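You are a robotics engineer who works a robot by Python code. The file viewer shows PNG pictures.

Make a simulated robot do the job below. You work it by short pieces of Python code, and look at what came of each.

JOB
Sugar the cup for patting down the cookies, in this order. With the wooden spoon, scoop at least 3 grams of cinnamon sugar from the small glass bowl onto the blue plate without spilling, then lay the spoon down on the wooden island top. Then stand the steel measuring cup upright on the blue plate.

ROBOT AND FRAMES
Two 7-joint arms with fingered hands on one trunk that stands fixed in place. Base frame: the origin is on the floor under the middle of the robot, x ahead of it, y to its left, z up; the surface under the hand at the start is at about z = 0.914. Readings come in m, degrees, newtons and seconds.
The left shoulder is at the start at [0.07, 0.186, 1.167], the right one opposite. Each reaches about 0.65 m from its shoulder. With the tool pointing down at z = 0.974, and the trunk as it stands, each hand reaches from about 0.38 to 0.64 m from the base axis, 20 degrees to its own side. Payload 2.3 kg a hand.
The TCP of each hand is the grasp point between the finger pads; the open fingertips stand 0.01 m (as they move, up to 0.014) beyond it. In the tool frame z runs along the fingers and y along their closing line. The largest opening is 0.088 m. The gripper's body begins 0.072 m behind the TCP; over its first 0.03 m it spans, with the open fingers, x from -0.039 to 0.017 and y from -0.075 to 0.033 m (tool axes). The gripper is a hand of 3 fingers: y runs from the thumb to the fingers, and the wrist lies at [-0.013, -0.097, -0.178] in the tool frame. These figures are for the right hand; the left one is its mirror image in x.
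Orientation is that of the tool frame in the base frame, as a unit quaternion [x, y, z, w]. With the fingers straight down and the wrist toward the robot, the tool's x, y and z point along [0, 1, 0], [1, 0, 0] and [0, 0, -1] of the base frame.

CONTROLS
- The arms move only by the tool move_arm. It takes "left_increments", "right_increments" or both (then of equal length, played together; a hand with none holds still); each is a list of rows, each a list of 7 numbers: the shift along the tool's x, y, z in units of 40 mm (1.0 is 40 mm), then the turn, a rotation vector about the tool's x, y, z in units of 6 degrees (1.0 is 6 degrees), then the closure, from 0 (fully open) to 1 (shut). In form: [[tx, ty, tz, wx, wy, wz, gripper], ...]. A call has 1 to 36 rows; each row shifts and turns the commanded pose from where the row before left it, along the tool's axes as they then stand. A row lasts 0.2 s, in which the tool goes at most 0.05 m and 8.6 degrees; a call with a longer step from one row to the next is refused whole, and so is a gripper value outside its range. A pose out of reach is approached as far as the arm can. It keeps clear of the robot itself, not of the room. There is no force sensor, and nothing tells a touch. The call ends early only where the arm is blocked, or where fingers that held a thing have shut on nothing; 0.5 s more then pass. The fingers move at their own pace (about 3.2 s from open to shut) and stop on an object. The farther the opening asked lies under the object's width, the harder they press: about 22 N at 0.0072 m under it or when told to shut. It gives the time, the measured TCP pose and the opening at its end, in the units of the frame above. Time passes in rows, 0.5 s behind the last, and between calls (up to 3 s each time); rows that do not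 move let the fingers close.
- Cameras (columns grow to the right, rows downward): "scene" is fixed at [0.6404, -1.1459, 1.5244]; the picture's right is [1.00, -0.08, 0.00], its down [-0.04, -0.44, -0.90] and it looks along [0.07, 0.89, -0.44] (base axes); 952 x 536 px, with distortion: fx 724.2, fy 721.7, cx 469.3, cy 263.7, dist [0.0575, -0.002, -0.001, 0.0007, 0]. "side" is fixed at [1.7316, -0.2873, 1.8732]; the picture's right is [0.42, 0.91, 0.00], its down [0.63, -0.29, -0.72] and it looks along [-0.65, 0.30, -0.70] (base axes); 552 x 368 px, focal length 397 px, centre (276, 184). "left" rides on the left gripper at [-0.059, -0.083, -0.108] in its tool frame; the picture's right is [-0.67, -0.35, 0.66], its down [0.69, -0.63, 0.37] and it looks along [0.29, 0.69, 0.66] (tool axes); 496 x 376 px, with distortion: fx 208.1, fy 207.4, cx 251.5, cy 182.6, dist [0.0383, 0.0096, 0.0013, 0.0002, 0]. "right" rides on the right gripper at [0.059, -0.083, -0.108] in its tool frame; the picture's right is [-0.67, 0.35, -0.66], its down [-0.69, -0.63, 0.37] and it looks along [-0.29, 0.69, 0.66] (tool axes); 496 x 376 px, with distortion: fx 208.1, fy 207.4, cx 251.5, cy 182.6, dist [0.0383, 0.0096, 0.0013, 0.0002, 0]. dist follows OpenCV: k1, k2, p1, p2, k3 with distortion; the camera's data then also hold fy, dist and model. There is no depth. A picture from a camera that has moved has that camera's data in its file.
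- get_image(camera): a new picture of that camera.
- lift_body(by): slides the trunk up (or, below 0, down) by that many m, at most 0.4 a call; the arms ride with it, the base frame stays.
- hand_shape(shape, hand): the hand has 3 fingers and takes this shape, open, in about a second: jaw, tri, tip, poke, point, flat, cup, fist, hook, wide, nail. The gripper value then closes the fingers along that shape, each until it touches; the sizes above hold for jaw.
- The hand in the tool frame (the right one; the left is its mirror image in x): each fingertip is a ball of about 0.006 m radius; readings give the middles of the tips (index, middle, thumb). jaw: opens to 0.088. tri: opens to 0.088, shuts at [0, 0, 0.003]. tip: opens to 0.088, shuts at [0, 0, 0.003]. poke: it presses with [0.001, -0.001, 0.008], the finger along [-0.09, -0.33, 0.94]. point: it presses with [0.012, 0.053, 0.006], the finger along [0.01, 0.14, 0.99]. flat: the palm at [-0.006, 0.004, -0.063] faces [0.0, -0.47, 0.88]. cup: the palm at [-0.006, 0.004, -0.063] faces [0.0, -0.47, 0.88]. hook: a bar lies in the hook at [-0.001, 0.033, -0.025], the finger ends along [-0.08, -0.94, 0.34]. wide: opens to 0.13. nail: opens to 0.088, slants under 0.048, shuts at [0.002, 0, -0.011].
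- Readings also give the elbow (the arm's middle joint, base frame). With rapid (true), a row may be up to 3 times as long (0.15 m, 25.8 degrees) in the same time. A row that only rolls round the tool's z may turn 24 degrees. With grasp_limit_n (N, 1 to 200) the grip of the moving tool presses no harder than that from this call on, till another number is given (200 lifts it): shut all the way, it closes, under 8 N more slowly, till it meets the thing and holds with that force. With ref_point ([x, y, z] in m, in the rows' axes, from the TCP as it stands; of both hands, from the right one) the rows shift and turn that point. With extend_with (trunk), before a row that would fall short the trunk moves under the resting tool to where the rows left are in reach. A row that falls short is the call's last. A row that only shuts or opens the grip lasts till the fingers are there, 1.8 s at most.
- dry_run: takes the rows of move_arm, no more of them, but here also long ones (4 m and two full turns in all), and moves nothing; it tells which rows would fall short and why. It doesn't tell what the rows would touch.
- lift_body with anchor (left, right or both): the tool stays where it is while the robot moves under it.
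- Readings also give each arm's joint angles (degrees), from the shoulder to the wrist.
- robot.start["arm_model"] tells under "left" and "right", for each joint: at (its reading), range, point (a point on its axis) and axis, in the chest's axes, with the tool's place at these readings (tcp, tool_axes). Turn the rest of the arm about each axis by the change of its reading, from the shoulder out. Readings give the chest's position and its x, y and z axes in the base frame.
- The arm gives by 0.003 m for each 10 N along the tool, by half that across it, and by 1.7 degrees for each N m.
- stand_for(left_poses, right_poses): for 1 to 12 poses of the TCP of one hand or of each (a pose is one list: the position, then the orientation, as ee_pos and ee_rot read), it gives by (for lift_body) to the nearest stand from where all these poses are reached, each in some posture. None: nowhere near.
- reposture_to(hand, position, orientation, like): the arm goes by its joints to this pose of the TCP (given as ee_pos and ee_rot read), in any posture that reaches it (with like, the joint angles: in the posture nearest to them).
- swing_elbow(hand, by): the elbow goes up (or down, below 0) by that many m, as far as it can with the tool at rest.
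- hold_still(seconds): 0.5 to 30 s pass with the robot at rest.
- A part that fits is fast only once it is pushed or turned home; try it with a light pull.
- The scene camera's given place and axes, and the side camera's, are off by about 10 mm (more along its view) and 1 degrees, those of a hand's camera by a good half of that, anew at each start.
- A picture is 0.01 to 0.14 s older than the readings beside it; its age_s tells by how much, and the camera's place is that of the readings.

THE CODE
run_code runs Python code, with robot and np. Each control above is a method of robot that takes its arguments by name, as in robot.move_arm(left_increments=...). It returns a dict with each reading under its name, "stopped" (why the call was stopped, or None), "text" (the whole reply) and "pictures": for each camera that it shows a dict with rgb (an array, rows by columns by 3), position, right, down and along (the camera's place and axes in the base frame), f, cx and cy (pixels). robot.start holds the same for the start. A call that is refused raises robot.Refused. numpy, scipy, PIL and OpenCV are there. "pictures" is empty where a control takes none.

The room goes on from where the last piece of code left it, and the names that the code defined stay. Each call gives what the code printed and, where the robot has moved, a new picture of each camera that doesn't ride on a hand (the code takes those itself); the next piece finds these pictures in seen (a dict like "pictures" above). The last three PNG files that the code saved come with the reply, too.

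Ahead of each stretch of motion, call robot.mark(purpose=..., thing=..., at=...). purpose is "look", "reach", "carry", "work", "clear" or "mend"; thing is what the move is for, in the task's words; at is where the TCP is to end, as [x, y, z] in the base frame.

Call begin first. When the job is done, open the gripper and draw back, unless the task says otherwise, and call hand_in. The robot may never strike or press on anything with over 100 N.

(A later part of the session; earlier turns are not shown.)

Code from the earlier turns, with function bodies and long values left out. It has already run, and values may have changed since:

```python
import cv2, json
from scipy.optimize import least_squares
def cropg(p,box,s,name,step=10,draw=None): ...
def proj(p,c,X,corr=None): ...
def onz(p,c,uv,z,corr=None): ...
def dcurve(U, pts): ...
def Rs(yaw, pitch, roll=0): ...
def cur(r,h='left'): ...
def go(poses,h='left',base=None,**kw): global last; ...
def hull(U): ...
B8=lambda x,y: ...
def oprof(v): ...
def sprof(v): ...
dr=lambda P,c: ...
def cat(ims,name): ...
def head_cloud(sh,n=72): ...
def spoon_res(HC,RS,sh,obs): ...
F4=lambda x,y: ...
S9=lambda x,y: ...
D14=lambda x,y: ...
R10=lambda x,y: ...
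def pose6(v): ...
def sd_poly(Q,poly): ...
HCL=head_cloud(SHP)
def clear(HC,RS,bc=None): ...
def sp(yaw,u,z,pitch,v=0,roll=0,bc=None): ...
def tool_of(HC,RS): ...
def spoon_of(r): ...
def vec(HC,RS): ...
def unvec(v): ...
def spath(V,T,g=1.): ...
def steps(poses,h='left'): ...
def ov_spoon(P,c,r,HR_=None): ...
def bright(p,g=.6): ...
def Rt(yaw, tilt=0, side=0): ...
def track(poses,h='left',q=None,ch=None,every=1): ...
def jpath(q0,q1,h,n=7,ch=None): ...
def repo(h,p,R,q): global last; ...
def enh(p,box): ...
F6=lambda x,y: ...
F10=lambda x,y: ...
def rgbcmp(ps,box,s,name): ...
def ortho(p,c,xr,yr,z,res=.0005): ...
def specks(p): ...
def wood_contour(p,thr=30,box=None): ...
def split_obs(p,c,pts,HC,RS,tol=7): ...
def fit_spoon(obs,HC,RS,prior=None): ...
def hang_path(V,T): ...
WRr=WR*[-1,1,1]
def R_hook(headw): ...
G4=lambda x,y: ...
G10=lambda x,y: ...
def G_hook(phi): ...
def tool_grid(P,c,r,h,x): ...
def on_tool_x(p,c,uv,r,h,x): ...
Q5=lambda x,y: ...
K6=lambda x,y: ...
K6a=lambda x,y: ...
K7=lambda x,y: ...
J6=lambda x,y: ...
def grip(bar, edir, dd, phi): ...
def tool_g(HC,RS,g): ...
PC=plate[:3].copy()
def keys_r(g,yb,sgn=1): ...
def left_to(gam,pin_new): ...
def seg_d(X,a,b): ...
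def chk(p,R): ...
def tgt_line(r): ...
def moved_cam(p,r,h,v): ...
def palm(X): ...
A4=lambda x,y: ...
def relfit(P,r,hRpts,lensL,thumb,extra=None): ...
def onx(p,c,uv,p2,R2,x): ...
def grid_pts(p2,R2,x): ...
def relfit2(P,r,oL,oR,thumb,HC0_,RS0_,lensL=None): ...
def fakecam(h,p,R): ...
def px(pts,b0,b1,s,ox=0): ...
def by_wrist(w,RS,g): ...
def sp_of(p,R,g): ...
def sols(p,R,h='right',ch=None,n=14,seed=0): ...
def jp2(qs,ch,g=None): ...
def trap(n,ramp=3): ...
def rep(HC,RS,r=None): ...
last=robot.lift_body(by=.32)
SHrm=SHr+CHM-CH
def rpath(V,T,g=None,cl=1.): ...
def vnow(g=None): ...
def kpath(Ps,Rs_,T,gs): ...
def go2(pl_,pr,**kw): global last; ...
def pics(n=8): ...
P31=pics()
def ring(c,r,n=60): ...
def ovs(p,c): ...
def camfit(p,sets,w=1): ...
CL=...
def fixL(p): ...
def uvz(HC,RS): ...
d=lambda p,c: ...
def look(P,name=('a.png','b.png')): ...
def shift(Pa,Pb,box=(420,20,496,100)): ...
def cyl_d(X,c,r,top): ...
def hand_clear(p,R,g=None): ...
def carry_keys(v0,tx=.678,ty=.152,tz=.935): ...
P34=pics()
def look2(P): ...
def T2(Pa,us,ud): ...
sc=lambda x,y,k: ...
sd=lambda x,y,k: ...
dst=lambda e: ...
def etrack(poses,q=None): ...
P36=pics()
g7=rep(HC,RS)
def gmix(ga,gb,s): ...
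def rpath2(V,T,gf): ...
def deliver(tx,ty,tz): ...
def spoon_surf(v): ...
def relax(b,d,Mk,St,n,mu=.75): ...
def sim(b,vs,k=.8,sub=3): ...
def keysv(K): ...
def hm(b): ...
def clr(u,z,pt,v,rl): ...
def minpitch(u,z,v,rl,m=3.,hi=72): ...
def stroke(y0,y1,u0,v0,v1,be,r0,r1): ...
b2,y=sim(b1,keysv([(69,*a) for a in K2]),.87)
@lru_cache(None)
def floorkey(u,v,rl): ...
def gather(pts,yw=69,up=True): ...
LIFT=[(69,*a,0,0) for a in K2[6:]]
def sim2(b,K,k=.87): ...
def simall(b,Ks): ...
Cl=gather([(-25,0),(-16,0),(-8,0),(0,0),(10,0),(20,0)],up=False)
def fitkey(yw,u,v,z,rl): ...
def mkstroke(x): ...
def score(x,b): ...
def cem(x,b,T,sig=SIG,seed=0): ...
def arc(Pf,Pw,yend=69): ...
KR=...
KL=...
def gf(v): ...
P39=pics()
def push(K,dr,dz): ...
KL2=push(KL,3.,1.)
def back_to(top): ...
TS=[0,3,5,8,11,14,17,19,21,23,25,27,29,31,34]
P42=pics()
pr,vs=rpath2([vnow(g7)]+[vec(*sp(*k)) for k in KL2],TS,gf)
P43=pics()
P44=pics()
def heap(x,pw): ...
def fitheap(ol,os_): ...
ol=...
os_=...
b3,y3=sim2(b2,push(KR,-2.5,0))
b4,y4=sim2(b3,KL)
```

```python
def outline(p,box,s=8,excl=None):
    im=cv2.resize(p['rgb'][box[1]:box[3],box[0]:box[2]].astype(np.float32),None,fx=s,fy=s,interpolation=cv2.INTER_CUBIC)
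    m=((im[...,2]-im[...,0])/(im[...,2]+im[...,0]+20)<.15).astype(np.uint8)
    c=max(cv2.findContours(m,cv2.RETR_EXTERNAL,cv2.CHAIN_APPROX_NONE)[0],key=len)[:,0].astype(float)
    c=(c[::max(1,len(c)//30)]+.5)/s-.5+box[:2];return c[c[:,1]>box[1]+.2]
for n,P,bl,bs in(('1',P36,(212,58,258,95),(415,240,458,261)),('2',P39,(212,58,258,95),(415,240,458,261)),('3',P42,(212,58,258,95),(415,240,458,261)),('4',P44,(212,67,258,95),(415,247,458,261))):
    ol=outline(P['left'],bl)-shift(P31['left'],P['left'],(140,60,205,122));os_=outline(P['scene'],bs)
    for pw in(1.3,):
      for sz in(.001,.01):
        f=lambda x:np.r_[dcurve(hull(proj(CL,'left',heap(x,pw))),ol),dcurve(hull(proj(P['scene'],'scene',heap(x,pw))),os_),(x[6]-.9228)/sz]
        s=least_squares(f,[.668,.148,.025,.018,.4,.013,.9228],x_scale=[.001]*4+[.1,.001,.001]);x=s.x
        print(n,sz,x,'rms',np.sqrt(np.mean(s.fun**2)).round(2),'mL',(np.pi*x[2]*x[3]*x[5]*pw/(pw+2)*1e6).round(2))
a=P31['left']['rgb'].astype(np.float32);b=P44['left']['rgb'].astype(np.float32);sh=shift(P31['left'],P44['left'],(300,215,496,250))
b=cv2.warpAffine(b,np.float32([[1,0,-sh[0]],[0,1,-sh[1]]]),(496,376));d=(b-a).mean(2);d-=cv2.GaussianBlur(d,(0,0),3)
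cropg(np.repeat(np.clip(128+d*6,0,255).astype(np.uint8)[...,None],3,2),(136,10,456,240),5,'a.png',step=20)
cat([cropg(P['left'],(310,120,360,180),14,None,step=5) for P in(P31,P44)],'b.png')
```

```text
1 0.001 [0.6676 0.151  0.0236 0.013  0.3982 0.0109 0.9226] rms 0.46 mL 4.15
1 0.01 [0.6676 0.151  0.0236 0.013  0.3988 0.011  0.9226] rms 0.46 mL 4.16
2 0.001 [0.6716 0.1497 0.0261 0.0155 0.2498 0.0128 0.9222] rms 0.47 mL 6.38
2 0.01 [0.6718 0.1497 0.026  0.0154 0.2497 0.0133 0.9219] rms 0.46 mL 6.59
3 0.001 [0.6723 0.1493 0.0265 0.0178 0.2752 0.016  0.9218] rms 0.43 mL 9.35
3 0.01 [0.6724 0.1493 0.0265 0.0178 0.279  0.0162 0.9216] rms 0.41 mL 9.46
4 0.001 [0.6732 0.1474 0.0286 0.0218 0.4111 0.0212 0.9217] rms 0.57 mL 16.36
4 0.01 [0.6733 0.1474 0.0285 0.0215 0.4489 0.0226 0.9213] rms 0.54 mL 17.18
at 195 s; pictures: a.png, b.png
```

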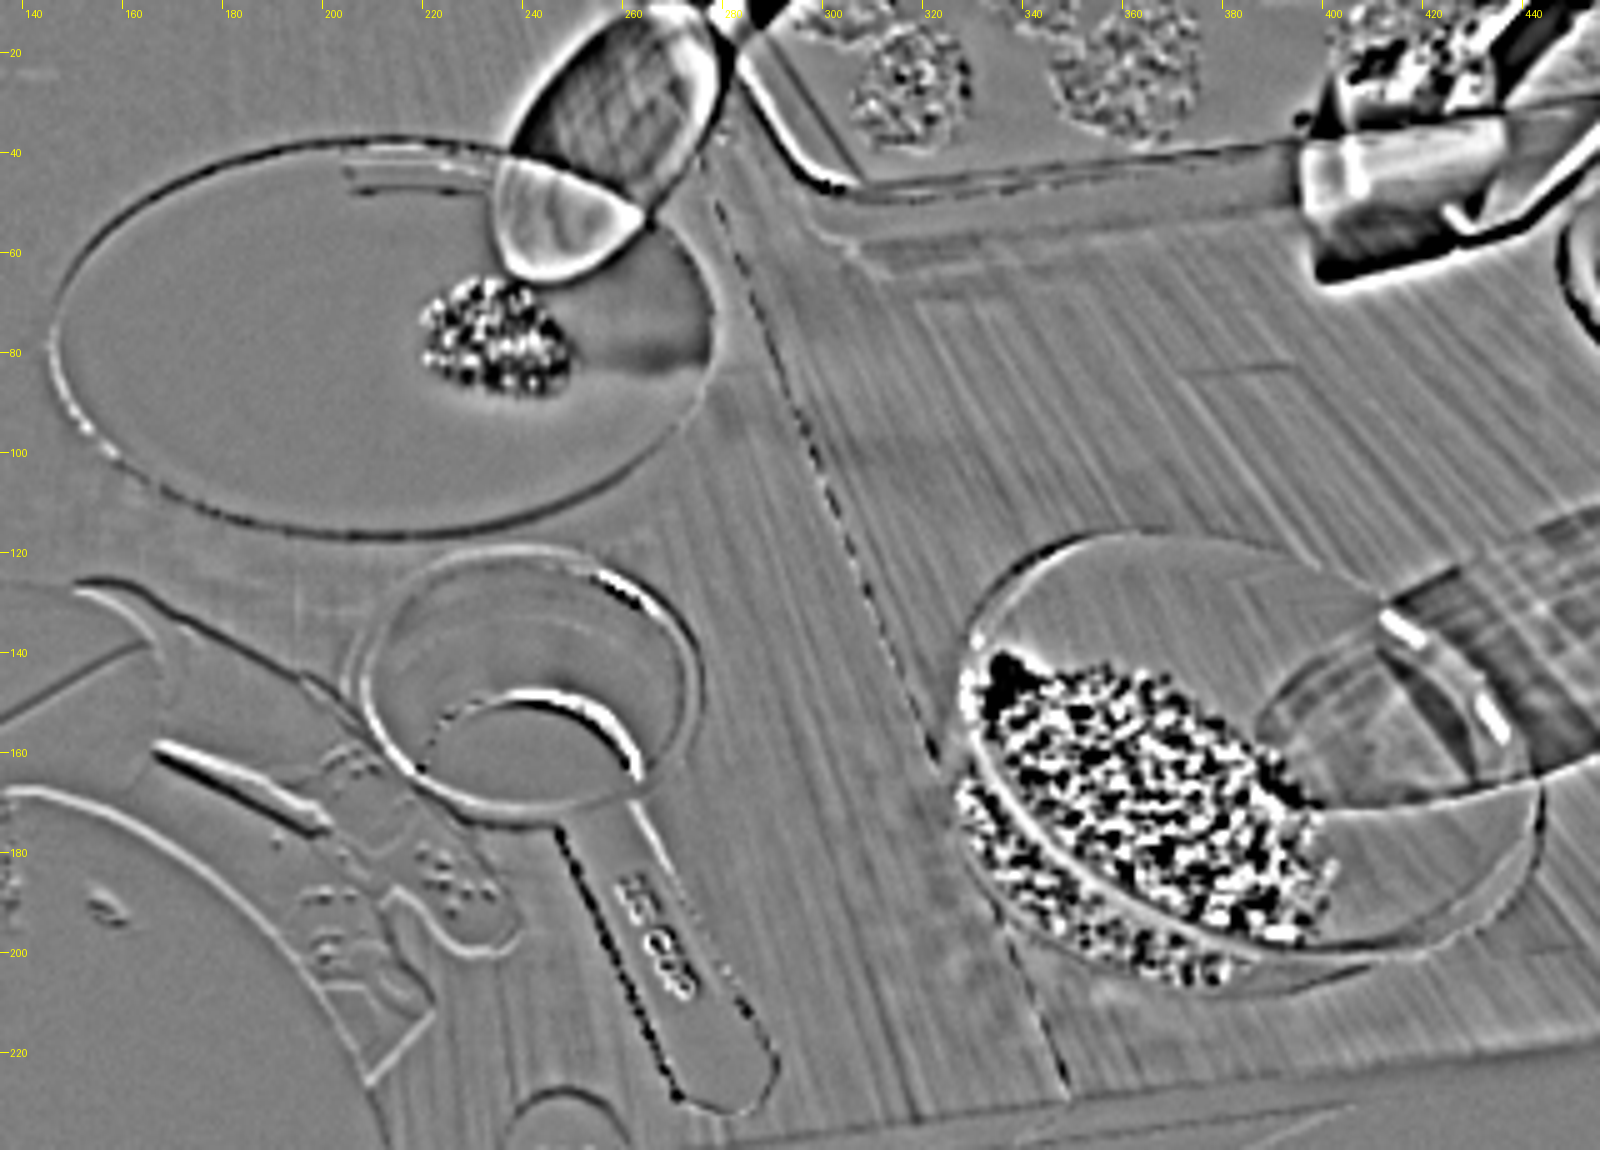

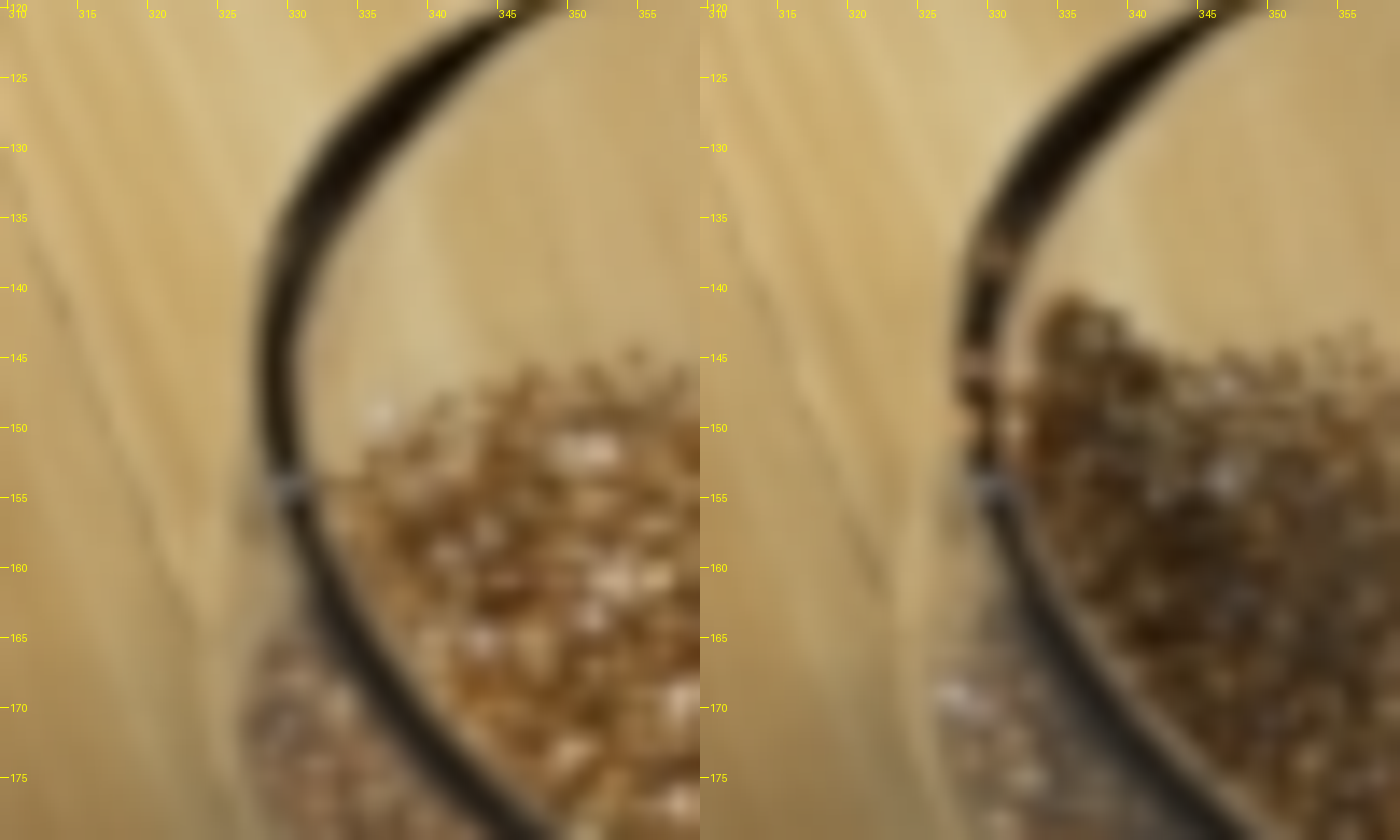

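```python
wp=np.array([(318.5,382),(466.5,373),(395,335.5),(388,422),(340,349),(445,345),(335,407),(445,406)],float)
for z in(.93,.94):
    Q=onz(P44['scene'],'scene',wp,z)[:,:2];s=least_squares(lambda c:np.linalg.norm(Q-c[:2],axis=1)-c[2],[.6,-.29,.1]);print(z,s.x,np.abs(s.fun).max())
    print('tray',onz(P44['scene'],'scene',[(463,276),(470,300),(490,365),(508,424),(475,270)],z)[:,:2].round(3).tolist())
WP=s.x
cat([cropg(P44['side'],(95,135,215,215),7,None,draw=[(proj(P44['side'],'side',ring([*WP[:2],.94],WP[2])),(255,0,0))]),cropg(P31['right'],(130,110,250,270),4,None,draw=[(proj(P31['right'],'right',ring([*WP[:2],.94],WP[2])),(255,0,0))])],'a.png')
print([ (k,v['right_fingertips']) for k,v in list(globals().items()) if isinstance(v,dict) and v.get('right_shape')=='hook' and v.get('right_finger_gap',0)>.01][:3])
```

```text
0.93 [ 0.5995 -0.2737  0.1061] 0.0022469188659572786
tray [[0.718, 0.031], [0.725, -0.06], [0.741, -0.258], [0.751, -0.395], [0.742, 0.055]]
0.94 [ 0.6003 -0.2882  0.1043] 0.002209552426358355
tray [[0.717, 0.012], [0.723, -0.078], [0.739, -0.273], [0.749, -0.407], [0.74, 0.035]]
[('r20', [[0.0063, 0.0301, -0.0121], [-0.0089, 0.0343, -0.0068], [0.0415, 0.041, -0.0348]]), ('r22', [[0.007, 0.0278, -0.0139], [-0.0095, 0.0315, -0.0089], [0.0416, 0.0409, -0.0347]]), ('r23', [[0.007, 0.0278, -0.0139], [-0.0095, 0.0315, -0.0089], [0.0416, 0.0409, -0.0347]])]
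at 195 s; pictures: a.png
```

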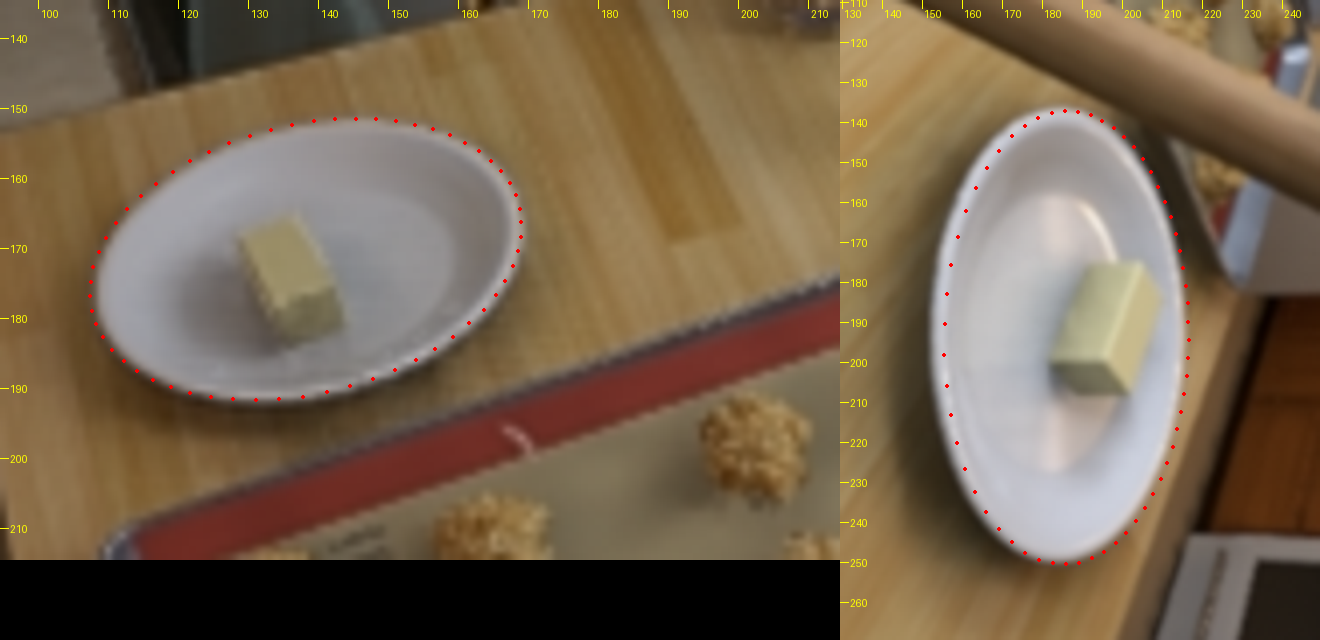

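```python
G=(g7[0]+g7[1]@np.array([2,.8,-1])/1e3,g7[1])
def lay(hx_,hy,yw,rl,pt=13):
    S=Rs(yw,pt,rl);H=np.array([hx_,hy,0.]);H[2]=.915-(HCL@S.T)[:,2].min();return H,S
R_=[]
for yw in range(20,66,5):
  for rl in(0,8):
    for hx_ in np.arange(.62,.681,.01):
      for hy in np.arange(-.08,.031,.01):
        H,S=lay(hx_,hy,yw,rl);S0=Rs(yw,0);X=H[:2]+(np.r_[HCL[:72:4],[[-d,0,0] for d in(.1,.15,.2,.26)]]@S0.T)[:,:2]
        m=min(np.linalg.norm(X-WP[:2],axis=1).min()-.105,np.linalg.norm(X-PC[:2],axis=1).min()-.1,(.718-.07*X[:,1]-X[:,0]).min(),X[:,0].min()-.407)
        if m<.024: continue
        p,R=tool_g(H,S,G);hc=hand_clear(p,R);R_.append((min(m*1e3,hc[0]),yw,rl,round(hx_,3),round(hy,3),round(m*1e3),hc[0],hc[2],round(np.linalg.norm(p+R@WRr-SHrm),3)))
R_.sort(reverse=True)
for r in R_[:8]+[r for r in R_ if r[2]==0][:5]:print([float(np.round(a,3)) for a in r])
```

```text
[44.0, 50.0, 8.0, 0.62, -0.03, 46.0, 44.0, 14.0, 0.328]
[42.442, 45.0, 8.0, 0.64, -0.04, 42.0, 43.0, 14.0, 0.343]
[39.903, 55.0, 8.0, 0.62, -0.01, 40.0, 41.0, 14.0, 0.336]
[39.89, 50.0, 8.0, 0.64, -0.02, 40.0, 40.0, 14.0, 0.349]
[39.443, 50.0, 8.0, 0.62, -0.04, 39.0, 51.0, 14.0, 0.326]
[39.175, 50.0, 8.0, 0.63, -0.03, 39.0, 45.0, 14.0, 0.337]
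[39.152, 45.0, 8.0, 0.63, -0.04, 39.0, 42.0, 14.0, 0.334]
[39.152, 45.0, 8.0, 0.63, -0.05, 39.0, 48.0, 14.0, 0.331]
[39.0, 50.0, 0.0, 0.62, -0.04, 39.0, 39.0, 14.0, 0.317]
[36.432, 45.0, 0.0, 0.63, -0.06, 36.0, 43.0, 14.0, 0.322]
[35.371, 45.0, 0.0, 0.64, -0.05, 35.0, 36.0, 14.0, 0.333]
[35.0, 55.0, 0.0, 0.62, -0.02, 36.0, 35.0, 14.0, 0.325]
[35.0, 45.0, 0.0, 0.63, -0.05, 39.0, 35.0, 14.0, 0.324]
at 195 s; pictures: none, as the robot has not moved
```

```python
vl=vec(*lay(.628,-.04,48,3));print(vl)
V=[vnow(),[.678,.11,.968,65,39,-39],[vl[0]+.004,vl[1]+.014,.948,51,17,-3],[vl[0],vl[1],vl[2]+.007,48,13,3],vl]
pr,vs=rpath(V,[0,4,12,16,19]);print(steps(pr,'right'))
print(np.array([hand_clear(p,R) for p,R,_ in pr]).T);etrack(pr)
robot.mark(purpose='carry',thing='wooden spoon, down on the wooden island top',at=[float(x) for x in pr[-1][0]])
go(pr,'right');print(last['right_elbow'])
P45=pics();r45=last
def look3(P,ov=True):
    H,S=sp_of(*cur(last,'right'),G);Q=dict(P);Q['left']=fixL(P['left'])
    cropg(P['left'],(296,20,496,160),7,'a.png',step=10,draw=ov_spoon(Q,'left',last,(H,S)) if ov else None)
    cropg(P['right'],(0,0,496,376),3,'b.png',step=20)
    cropg(P['scene'],(240,230,470,390),6,'c.png',step=10,draw=ov_spoon(P,'scene',last,(H,S)) if ov else None)
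look3(P45)
```

```text
[ 0.6569 -0.0082  0.9179 48.     13.      3.    ]
(array([ 6.3, 15.4, 19.4, 19.3, 21.2, 25. , 26.9, 26.9, 25.3, 22.4, 18.6, 13.9, 12.5, 13.1, 11.1,  6.4,  3.3,  2.6,  1.1]), array([1.5, 3.8, 5. , 5. , 5.4, 6.5, 7.2, 7.4, 7.2, 6.5, 5.4, 3.9, 3. , 2.7, 2. , 0.8, 0. , 0. , 0. ]))
[[ 64.  70.  76.  78.  77.  75.  72.  70.  67.  65.  63.  61.  58.  53.  48.  45.  42.  40.  39.]
 [116. 124. 133. 140. 144. 149. 154. 161. 168. 174. 180. 183. 184. 184. 184. 184. 183. 182. 181.]
 [ 93.  98. 103. 103.  99.  94.  87.  80.  72.  64.  57.  50.  43.  34.  26.  21.  17.  15.  14.]
 [ 73.  79.  86.  91.  94. 100. 107. 117. 127. 136. 144. 150. 153. 156. 158. 159. 159. 159. 159.]
 [ 24.  31.  38.  40.  35.  29.  47.  44.  42.  39.  35.  31.  26.  19.  12.   7.   4.   1.   0.]]
nearest stem 0.187 [ 123.   10.   30.   97. -114.  -58.  142.] [ 0.2705 -0.2152  1.2144] max err 0.0001 q4max 97.0 q5min -139.0
stopped None t 200.0 [0.5109, -0.1755, 0.9164] [0.911, 0.384, 0.136, 0.067] gap 0.0001 [[0.0073, -0.0011, -0.0549], [-0.0083, -0.0026, -0.0565], [0.0328, 0.0444, -0.0367]] [123.3, 11.1, 29.5, 99.9, -116.2, -58.9, 145.4] [0.0058, -0.0001, 1.1068]
err mm [-3.6519 -2.1477 -2.2426] deg [ 0.6883 -0.0494  0.3562]
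[0.2711, -0.2186, 1.2146]
at 200 s; pictures: scene, side, a.png, b.png, c.png
```

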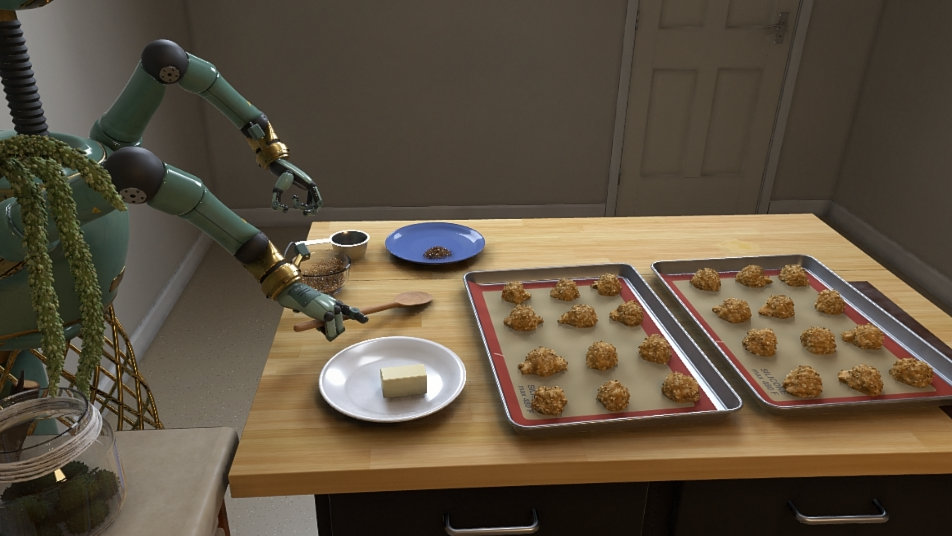

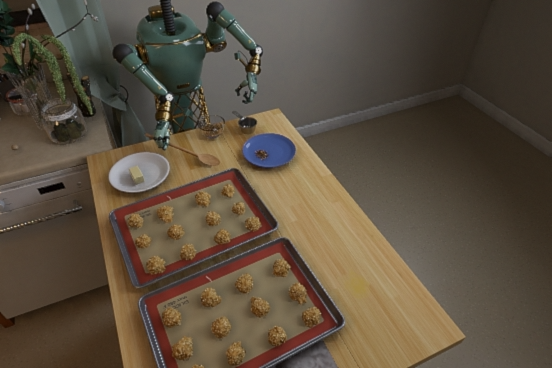

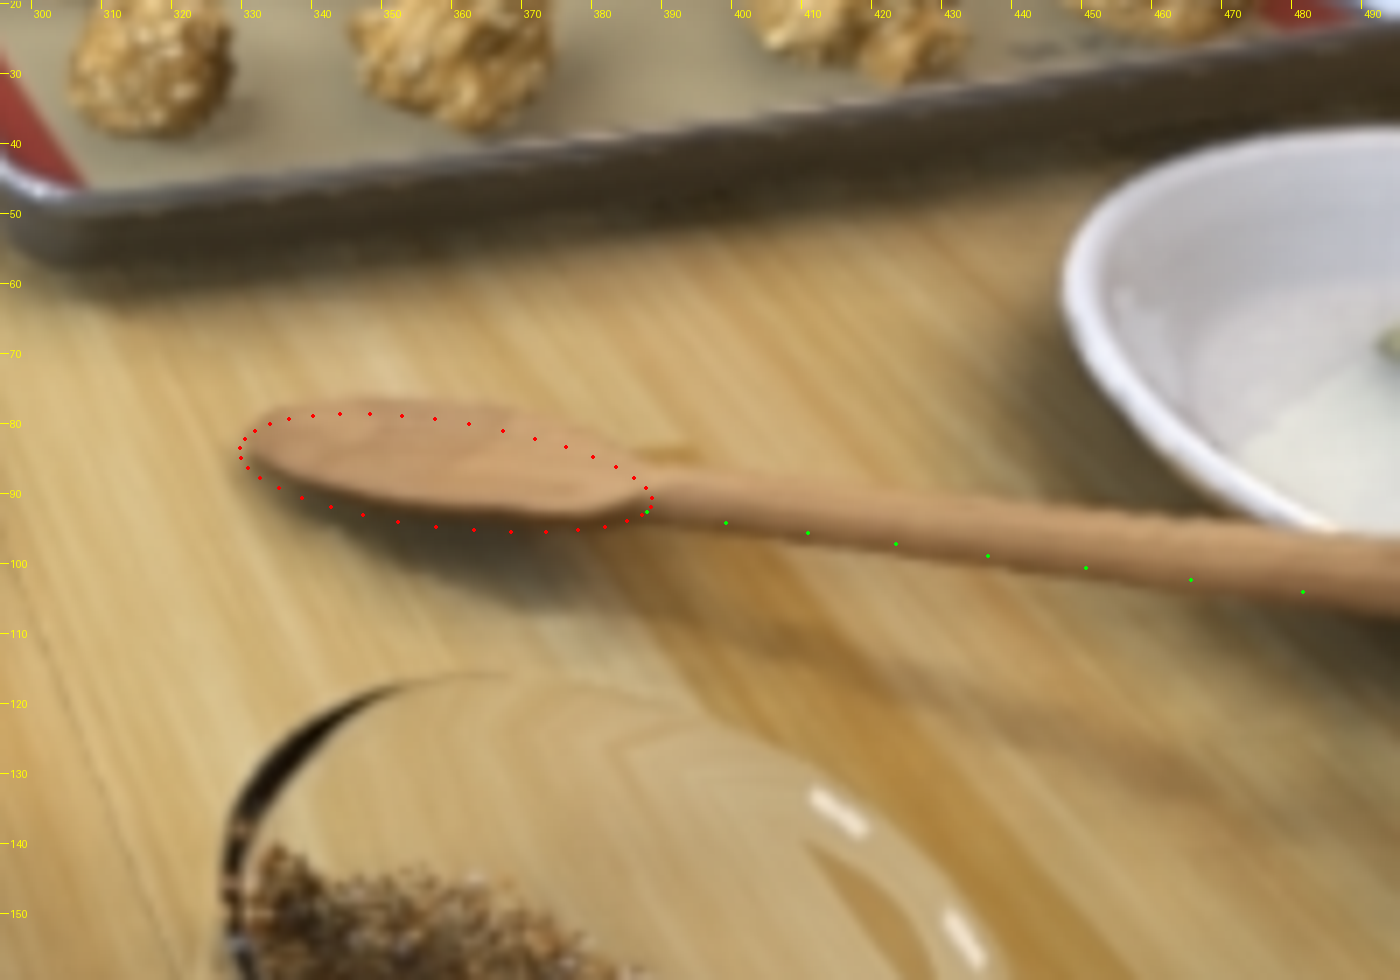

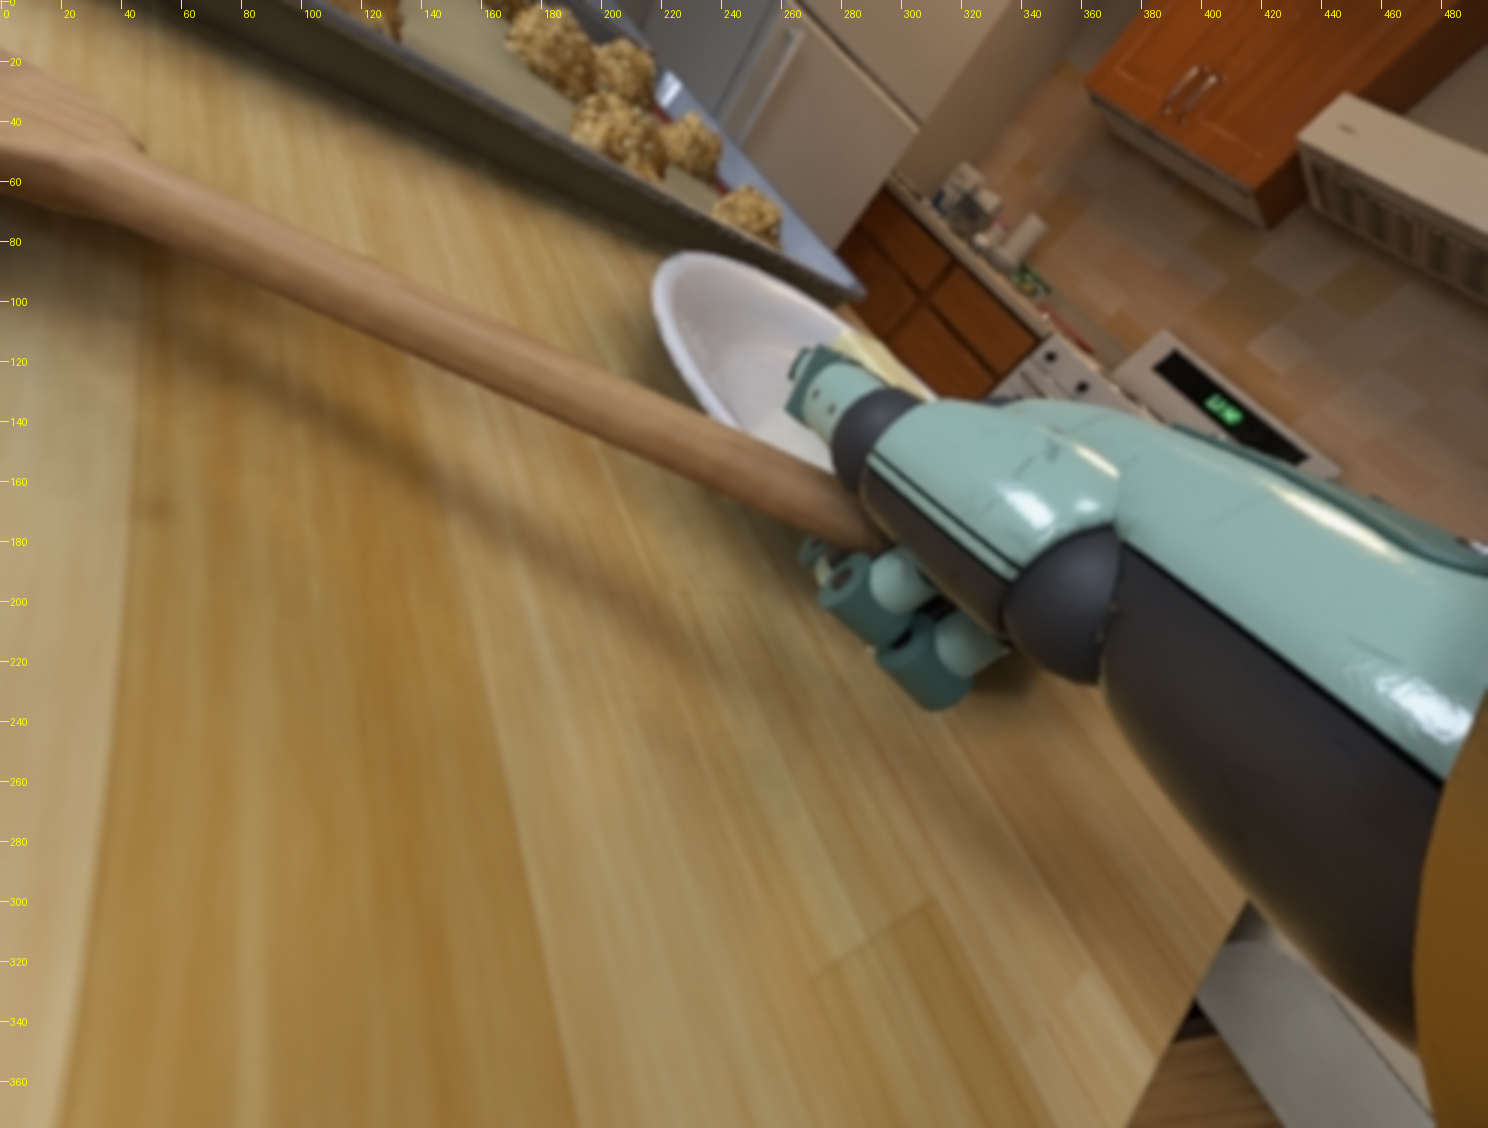

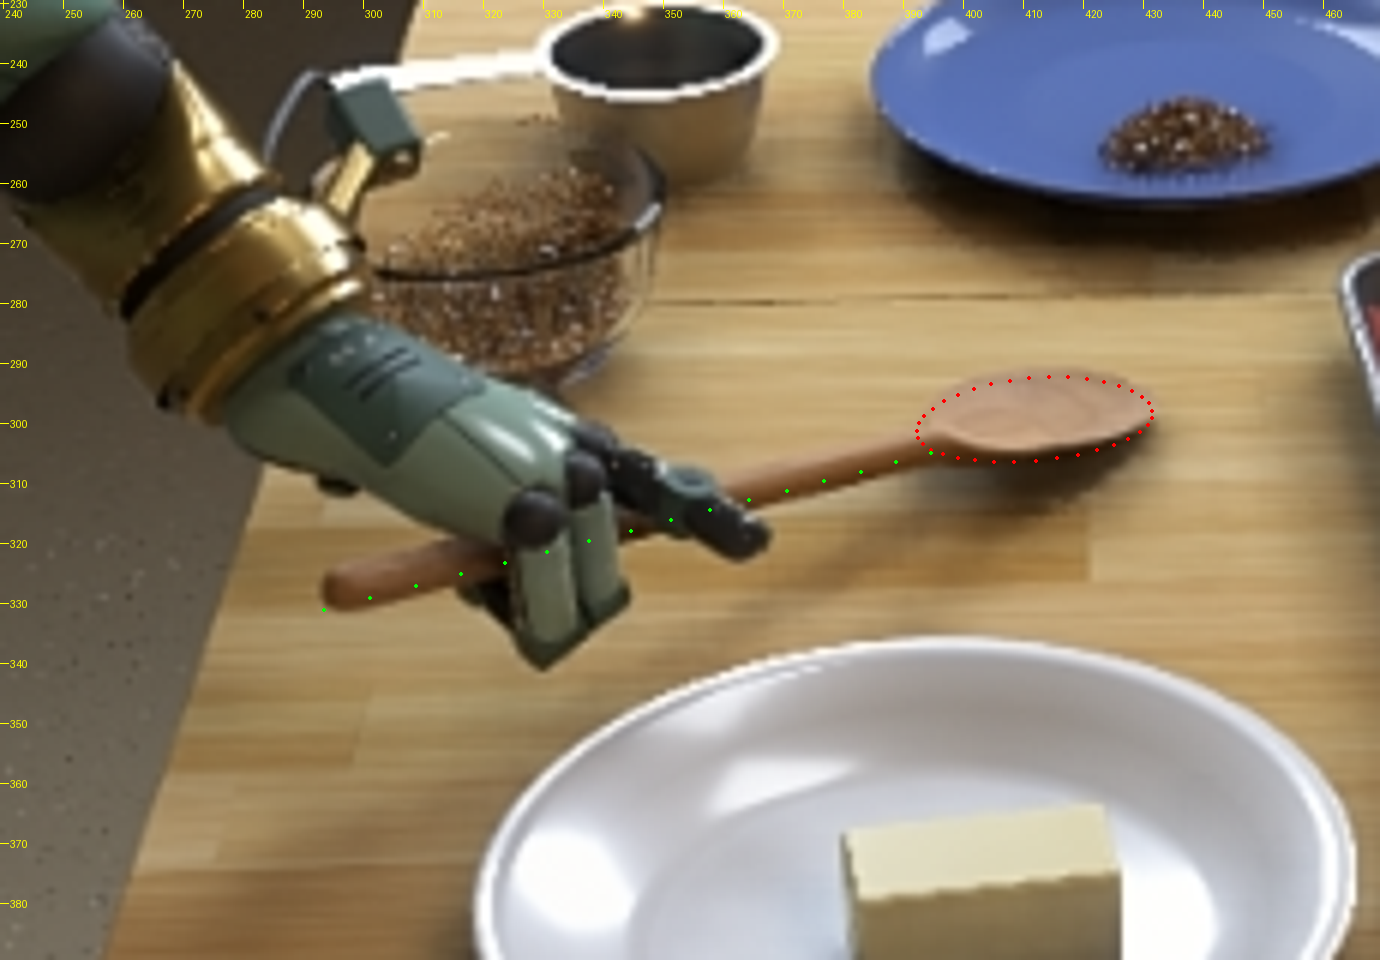

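```python
pR,RR=cur(last,'right');pc,Rc=pr[-1][:2]
for n,v,r in[('mid tip',(-.0089,.0343,-.0068),.006),('mid DIP',(-.008,.053,-.015),.008),('mid between',(-.008,.044,-.011),.007),('idx DIP',(.009,.049,-.02),.008),('mid PIP',(-.009,.054,-.04),.008),('thumb',(.042,.041,-.035),.007)]:
    for p,R in((pR,RR),(pc,Rc)):
        X=p+R@np.array(v);rr=np.linalg.norm(X[:2]-WP[:2]);print(n,X,'r',round(rr,3),'to rim',round(np.hypot(rr-.104,X[2]-.939)-r,4),'over top',round(X[2]-r-.915,4))
```

```text
mid tip [ 0.5263 -0.2056  0.9289] r 0.111 to rim 0.0062 over top 0.0079
mid tip [ 0.5299 -0.2033  0.9316] r 0.11 to rim 0.0037 over top 0.0106
mid DIP [ 0.5372 -0.2179  0.9411] r 0.094 to rim 0.0018 over top 0.0181
mid DIP [ 0.5408 -0.2154  0.944 ] r 0.094 to rim 0.0032 over top 0.021
mid between [ 0.5322 -0.2117  0.9353] r 0.102 to rim -0.0029 over top 0.0133
mid between [ 0.5358 -0.2093  0.9381] r 0.102 to rim -0.0047 over top 0.0161
idx DIP [ 0.5443 -0.2028  0.9483] r 0.102 to rim 0.0015 over top 0.0253
idx DIP [ 0.5478 -0.2002  0.9511] r 0.102 to rim 0.0042 over top 0.0281
mid PIP [ 0.5297 -0.2188  0.965 ] r 0.099 to rim 0.0185 over top 0.042
mid PIP [ 0.5331 -0.2162  0.9678] r 0.098 to rim 0.0214 over top 0.0448
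thumb [ 0.5564 -0.1733  0.9673] r 0.123 to rim 0.0271 over top 0.0453
thumb [ 0.5596 -0.1705  0.97  ] r 0.125 to rim 0.0301 over top 0.048
at 200 s; pictures: none, as the robot has not moved
```

```python
v2=vl+np.array([.008,.010,0,-5.2,-1.3,0])
pr,vs=rpath([vl,v2],[0,4]);p,R=pr[-1][:2];print(hand_clear(p,R))
for v in[(-.0089,.0343,-.0068),(-.008,.044,-.011),(-.008,.053,-.015)]:
    X=p+R@np.array(v);rr=np.linalg.norm(X[:2]-WP[:2]);print(X,round(np.hypot(rr-.104,X[2]-.939)-.008,4))
v2=vl+np.array([.008,.018,0,-5.5,-1.2,0])
pr,vs=rpath([vl,v2],[0,4]);p,R=pr[-1][:2];print(hand_clear(p,R));H,S=unvec(v2);print('end',H-.2575*S[:,0],'tip',v2)
m=[]
for v in[(-.0089,.0343,-.0068),(-.008,.044,-.011),(-.008,.053,-.015)]:
    X=p+R@np.array(v);rr=np.linalg.norm(X[:2]-WP[:2]);m.append(np.hypot(rr-.104,X[2]-.939)-.008);print(X,round(m[-1],4))
assert min(m)>.006 and hand_clear(p,R)[0]>15
robot.mark(purpose='carry',thing='wooden spoon, down on the wooden island top',at=[float(x) for x in p])
go(pr+[(p,R,.5),(p,R,0.)],'right',base=(pc,Rc))
P46=pics();r46=last
look3(P46,False)
```

```text
[ 22. 155.  12. 144.  -1.]
[ 0.5206 -0.1812  0.9263] 0.024
[ 0.5258 -0.1877  0.9328] 0.0139
[ 0.5301 -0.1944  0.9388] 0.0052
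[ 21. 147.  12. 136.  -0.]
end [ 0.4472 -0.1895  0.9757] tip [ 0.6649  0.0098  0.9179 42.5    11.8     3.    ]
[ 0.5196 -0.1724  0.9268] 0.031
[ 0.5249 -0.179   0.9332] 0.0213
[ 0.5291 -0.1856  0.9392] 0.0128
stopped None t 202.3 [0.5032, -0.143, 0.9114] [0.927, 0.34, 0.144, 0.072] gap 0.0397 [[0.0067, 0.0279, -0.0142], [-0.0085, 0.0308, -0.0089], [0.0425, 0.0413, -0.0341]] [120.1, 4.6, 34.5, 96.3, -110.1, -66.4, 149.7] [0.0048, 0.0003, 1.1066]
err mm [-4.2002 -2.0737 -2.6771] deg [0.3731 0.0727 0.1208]
at 202 s; pictures: scene, side, a.png, b.png, c.png
```

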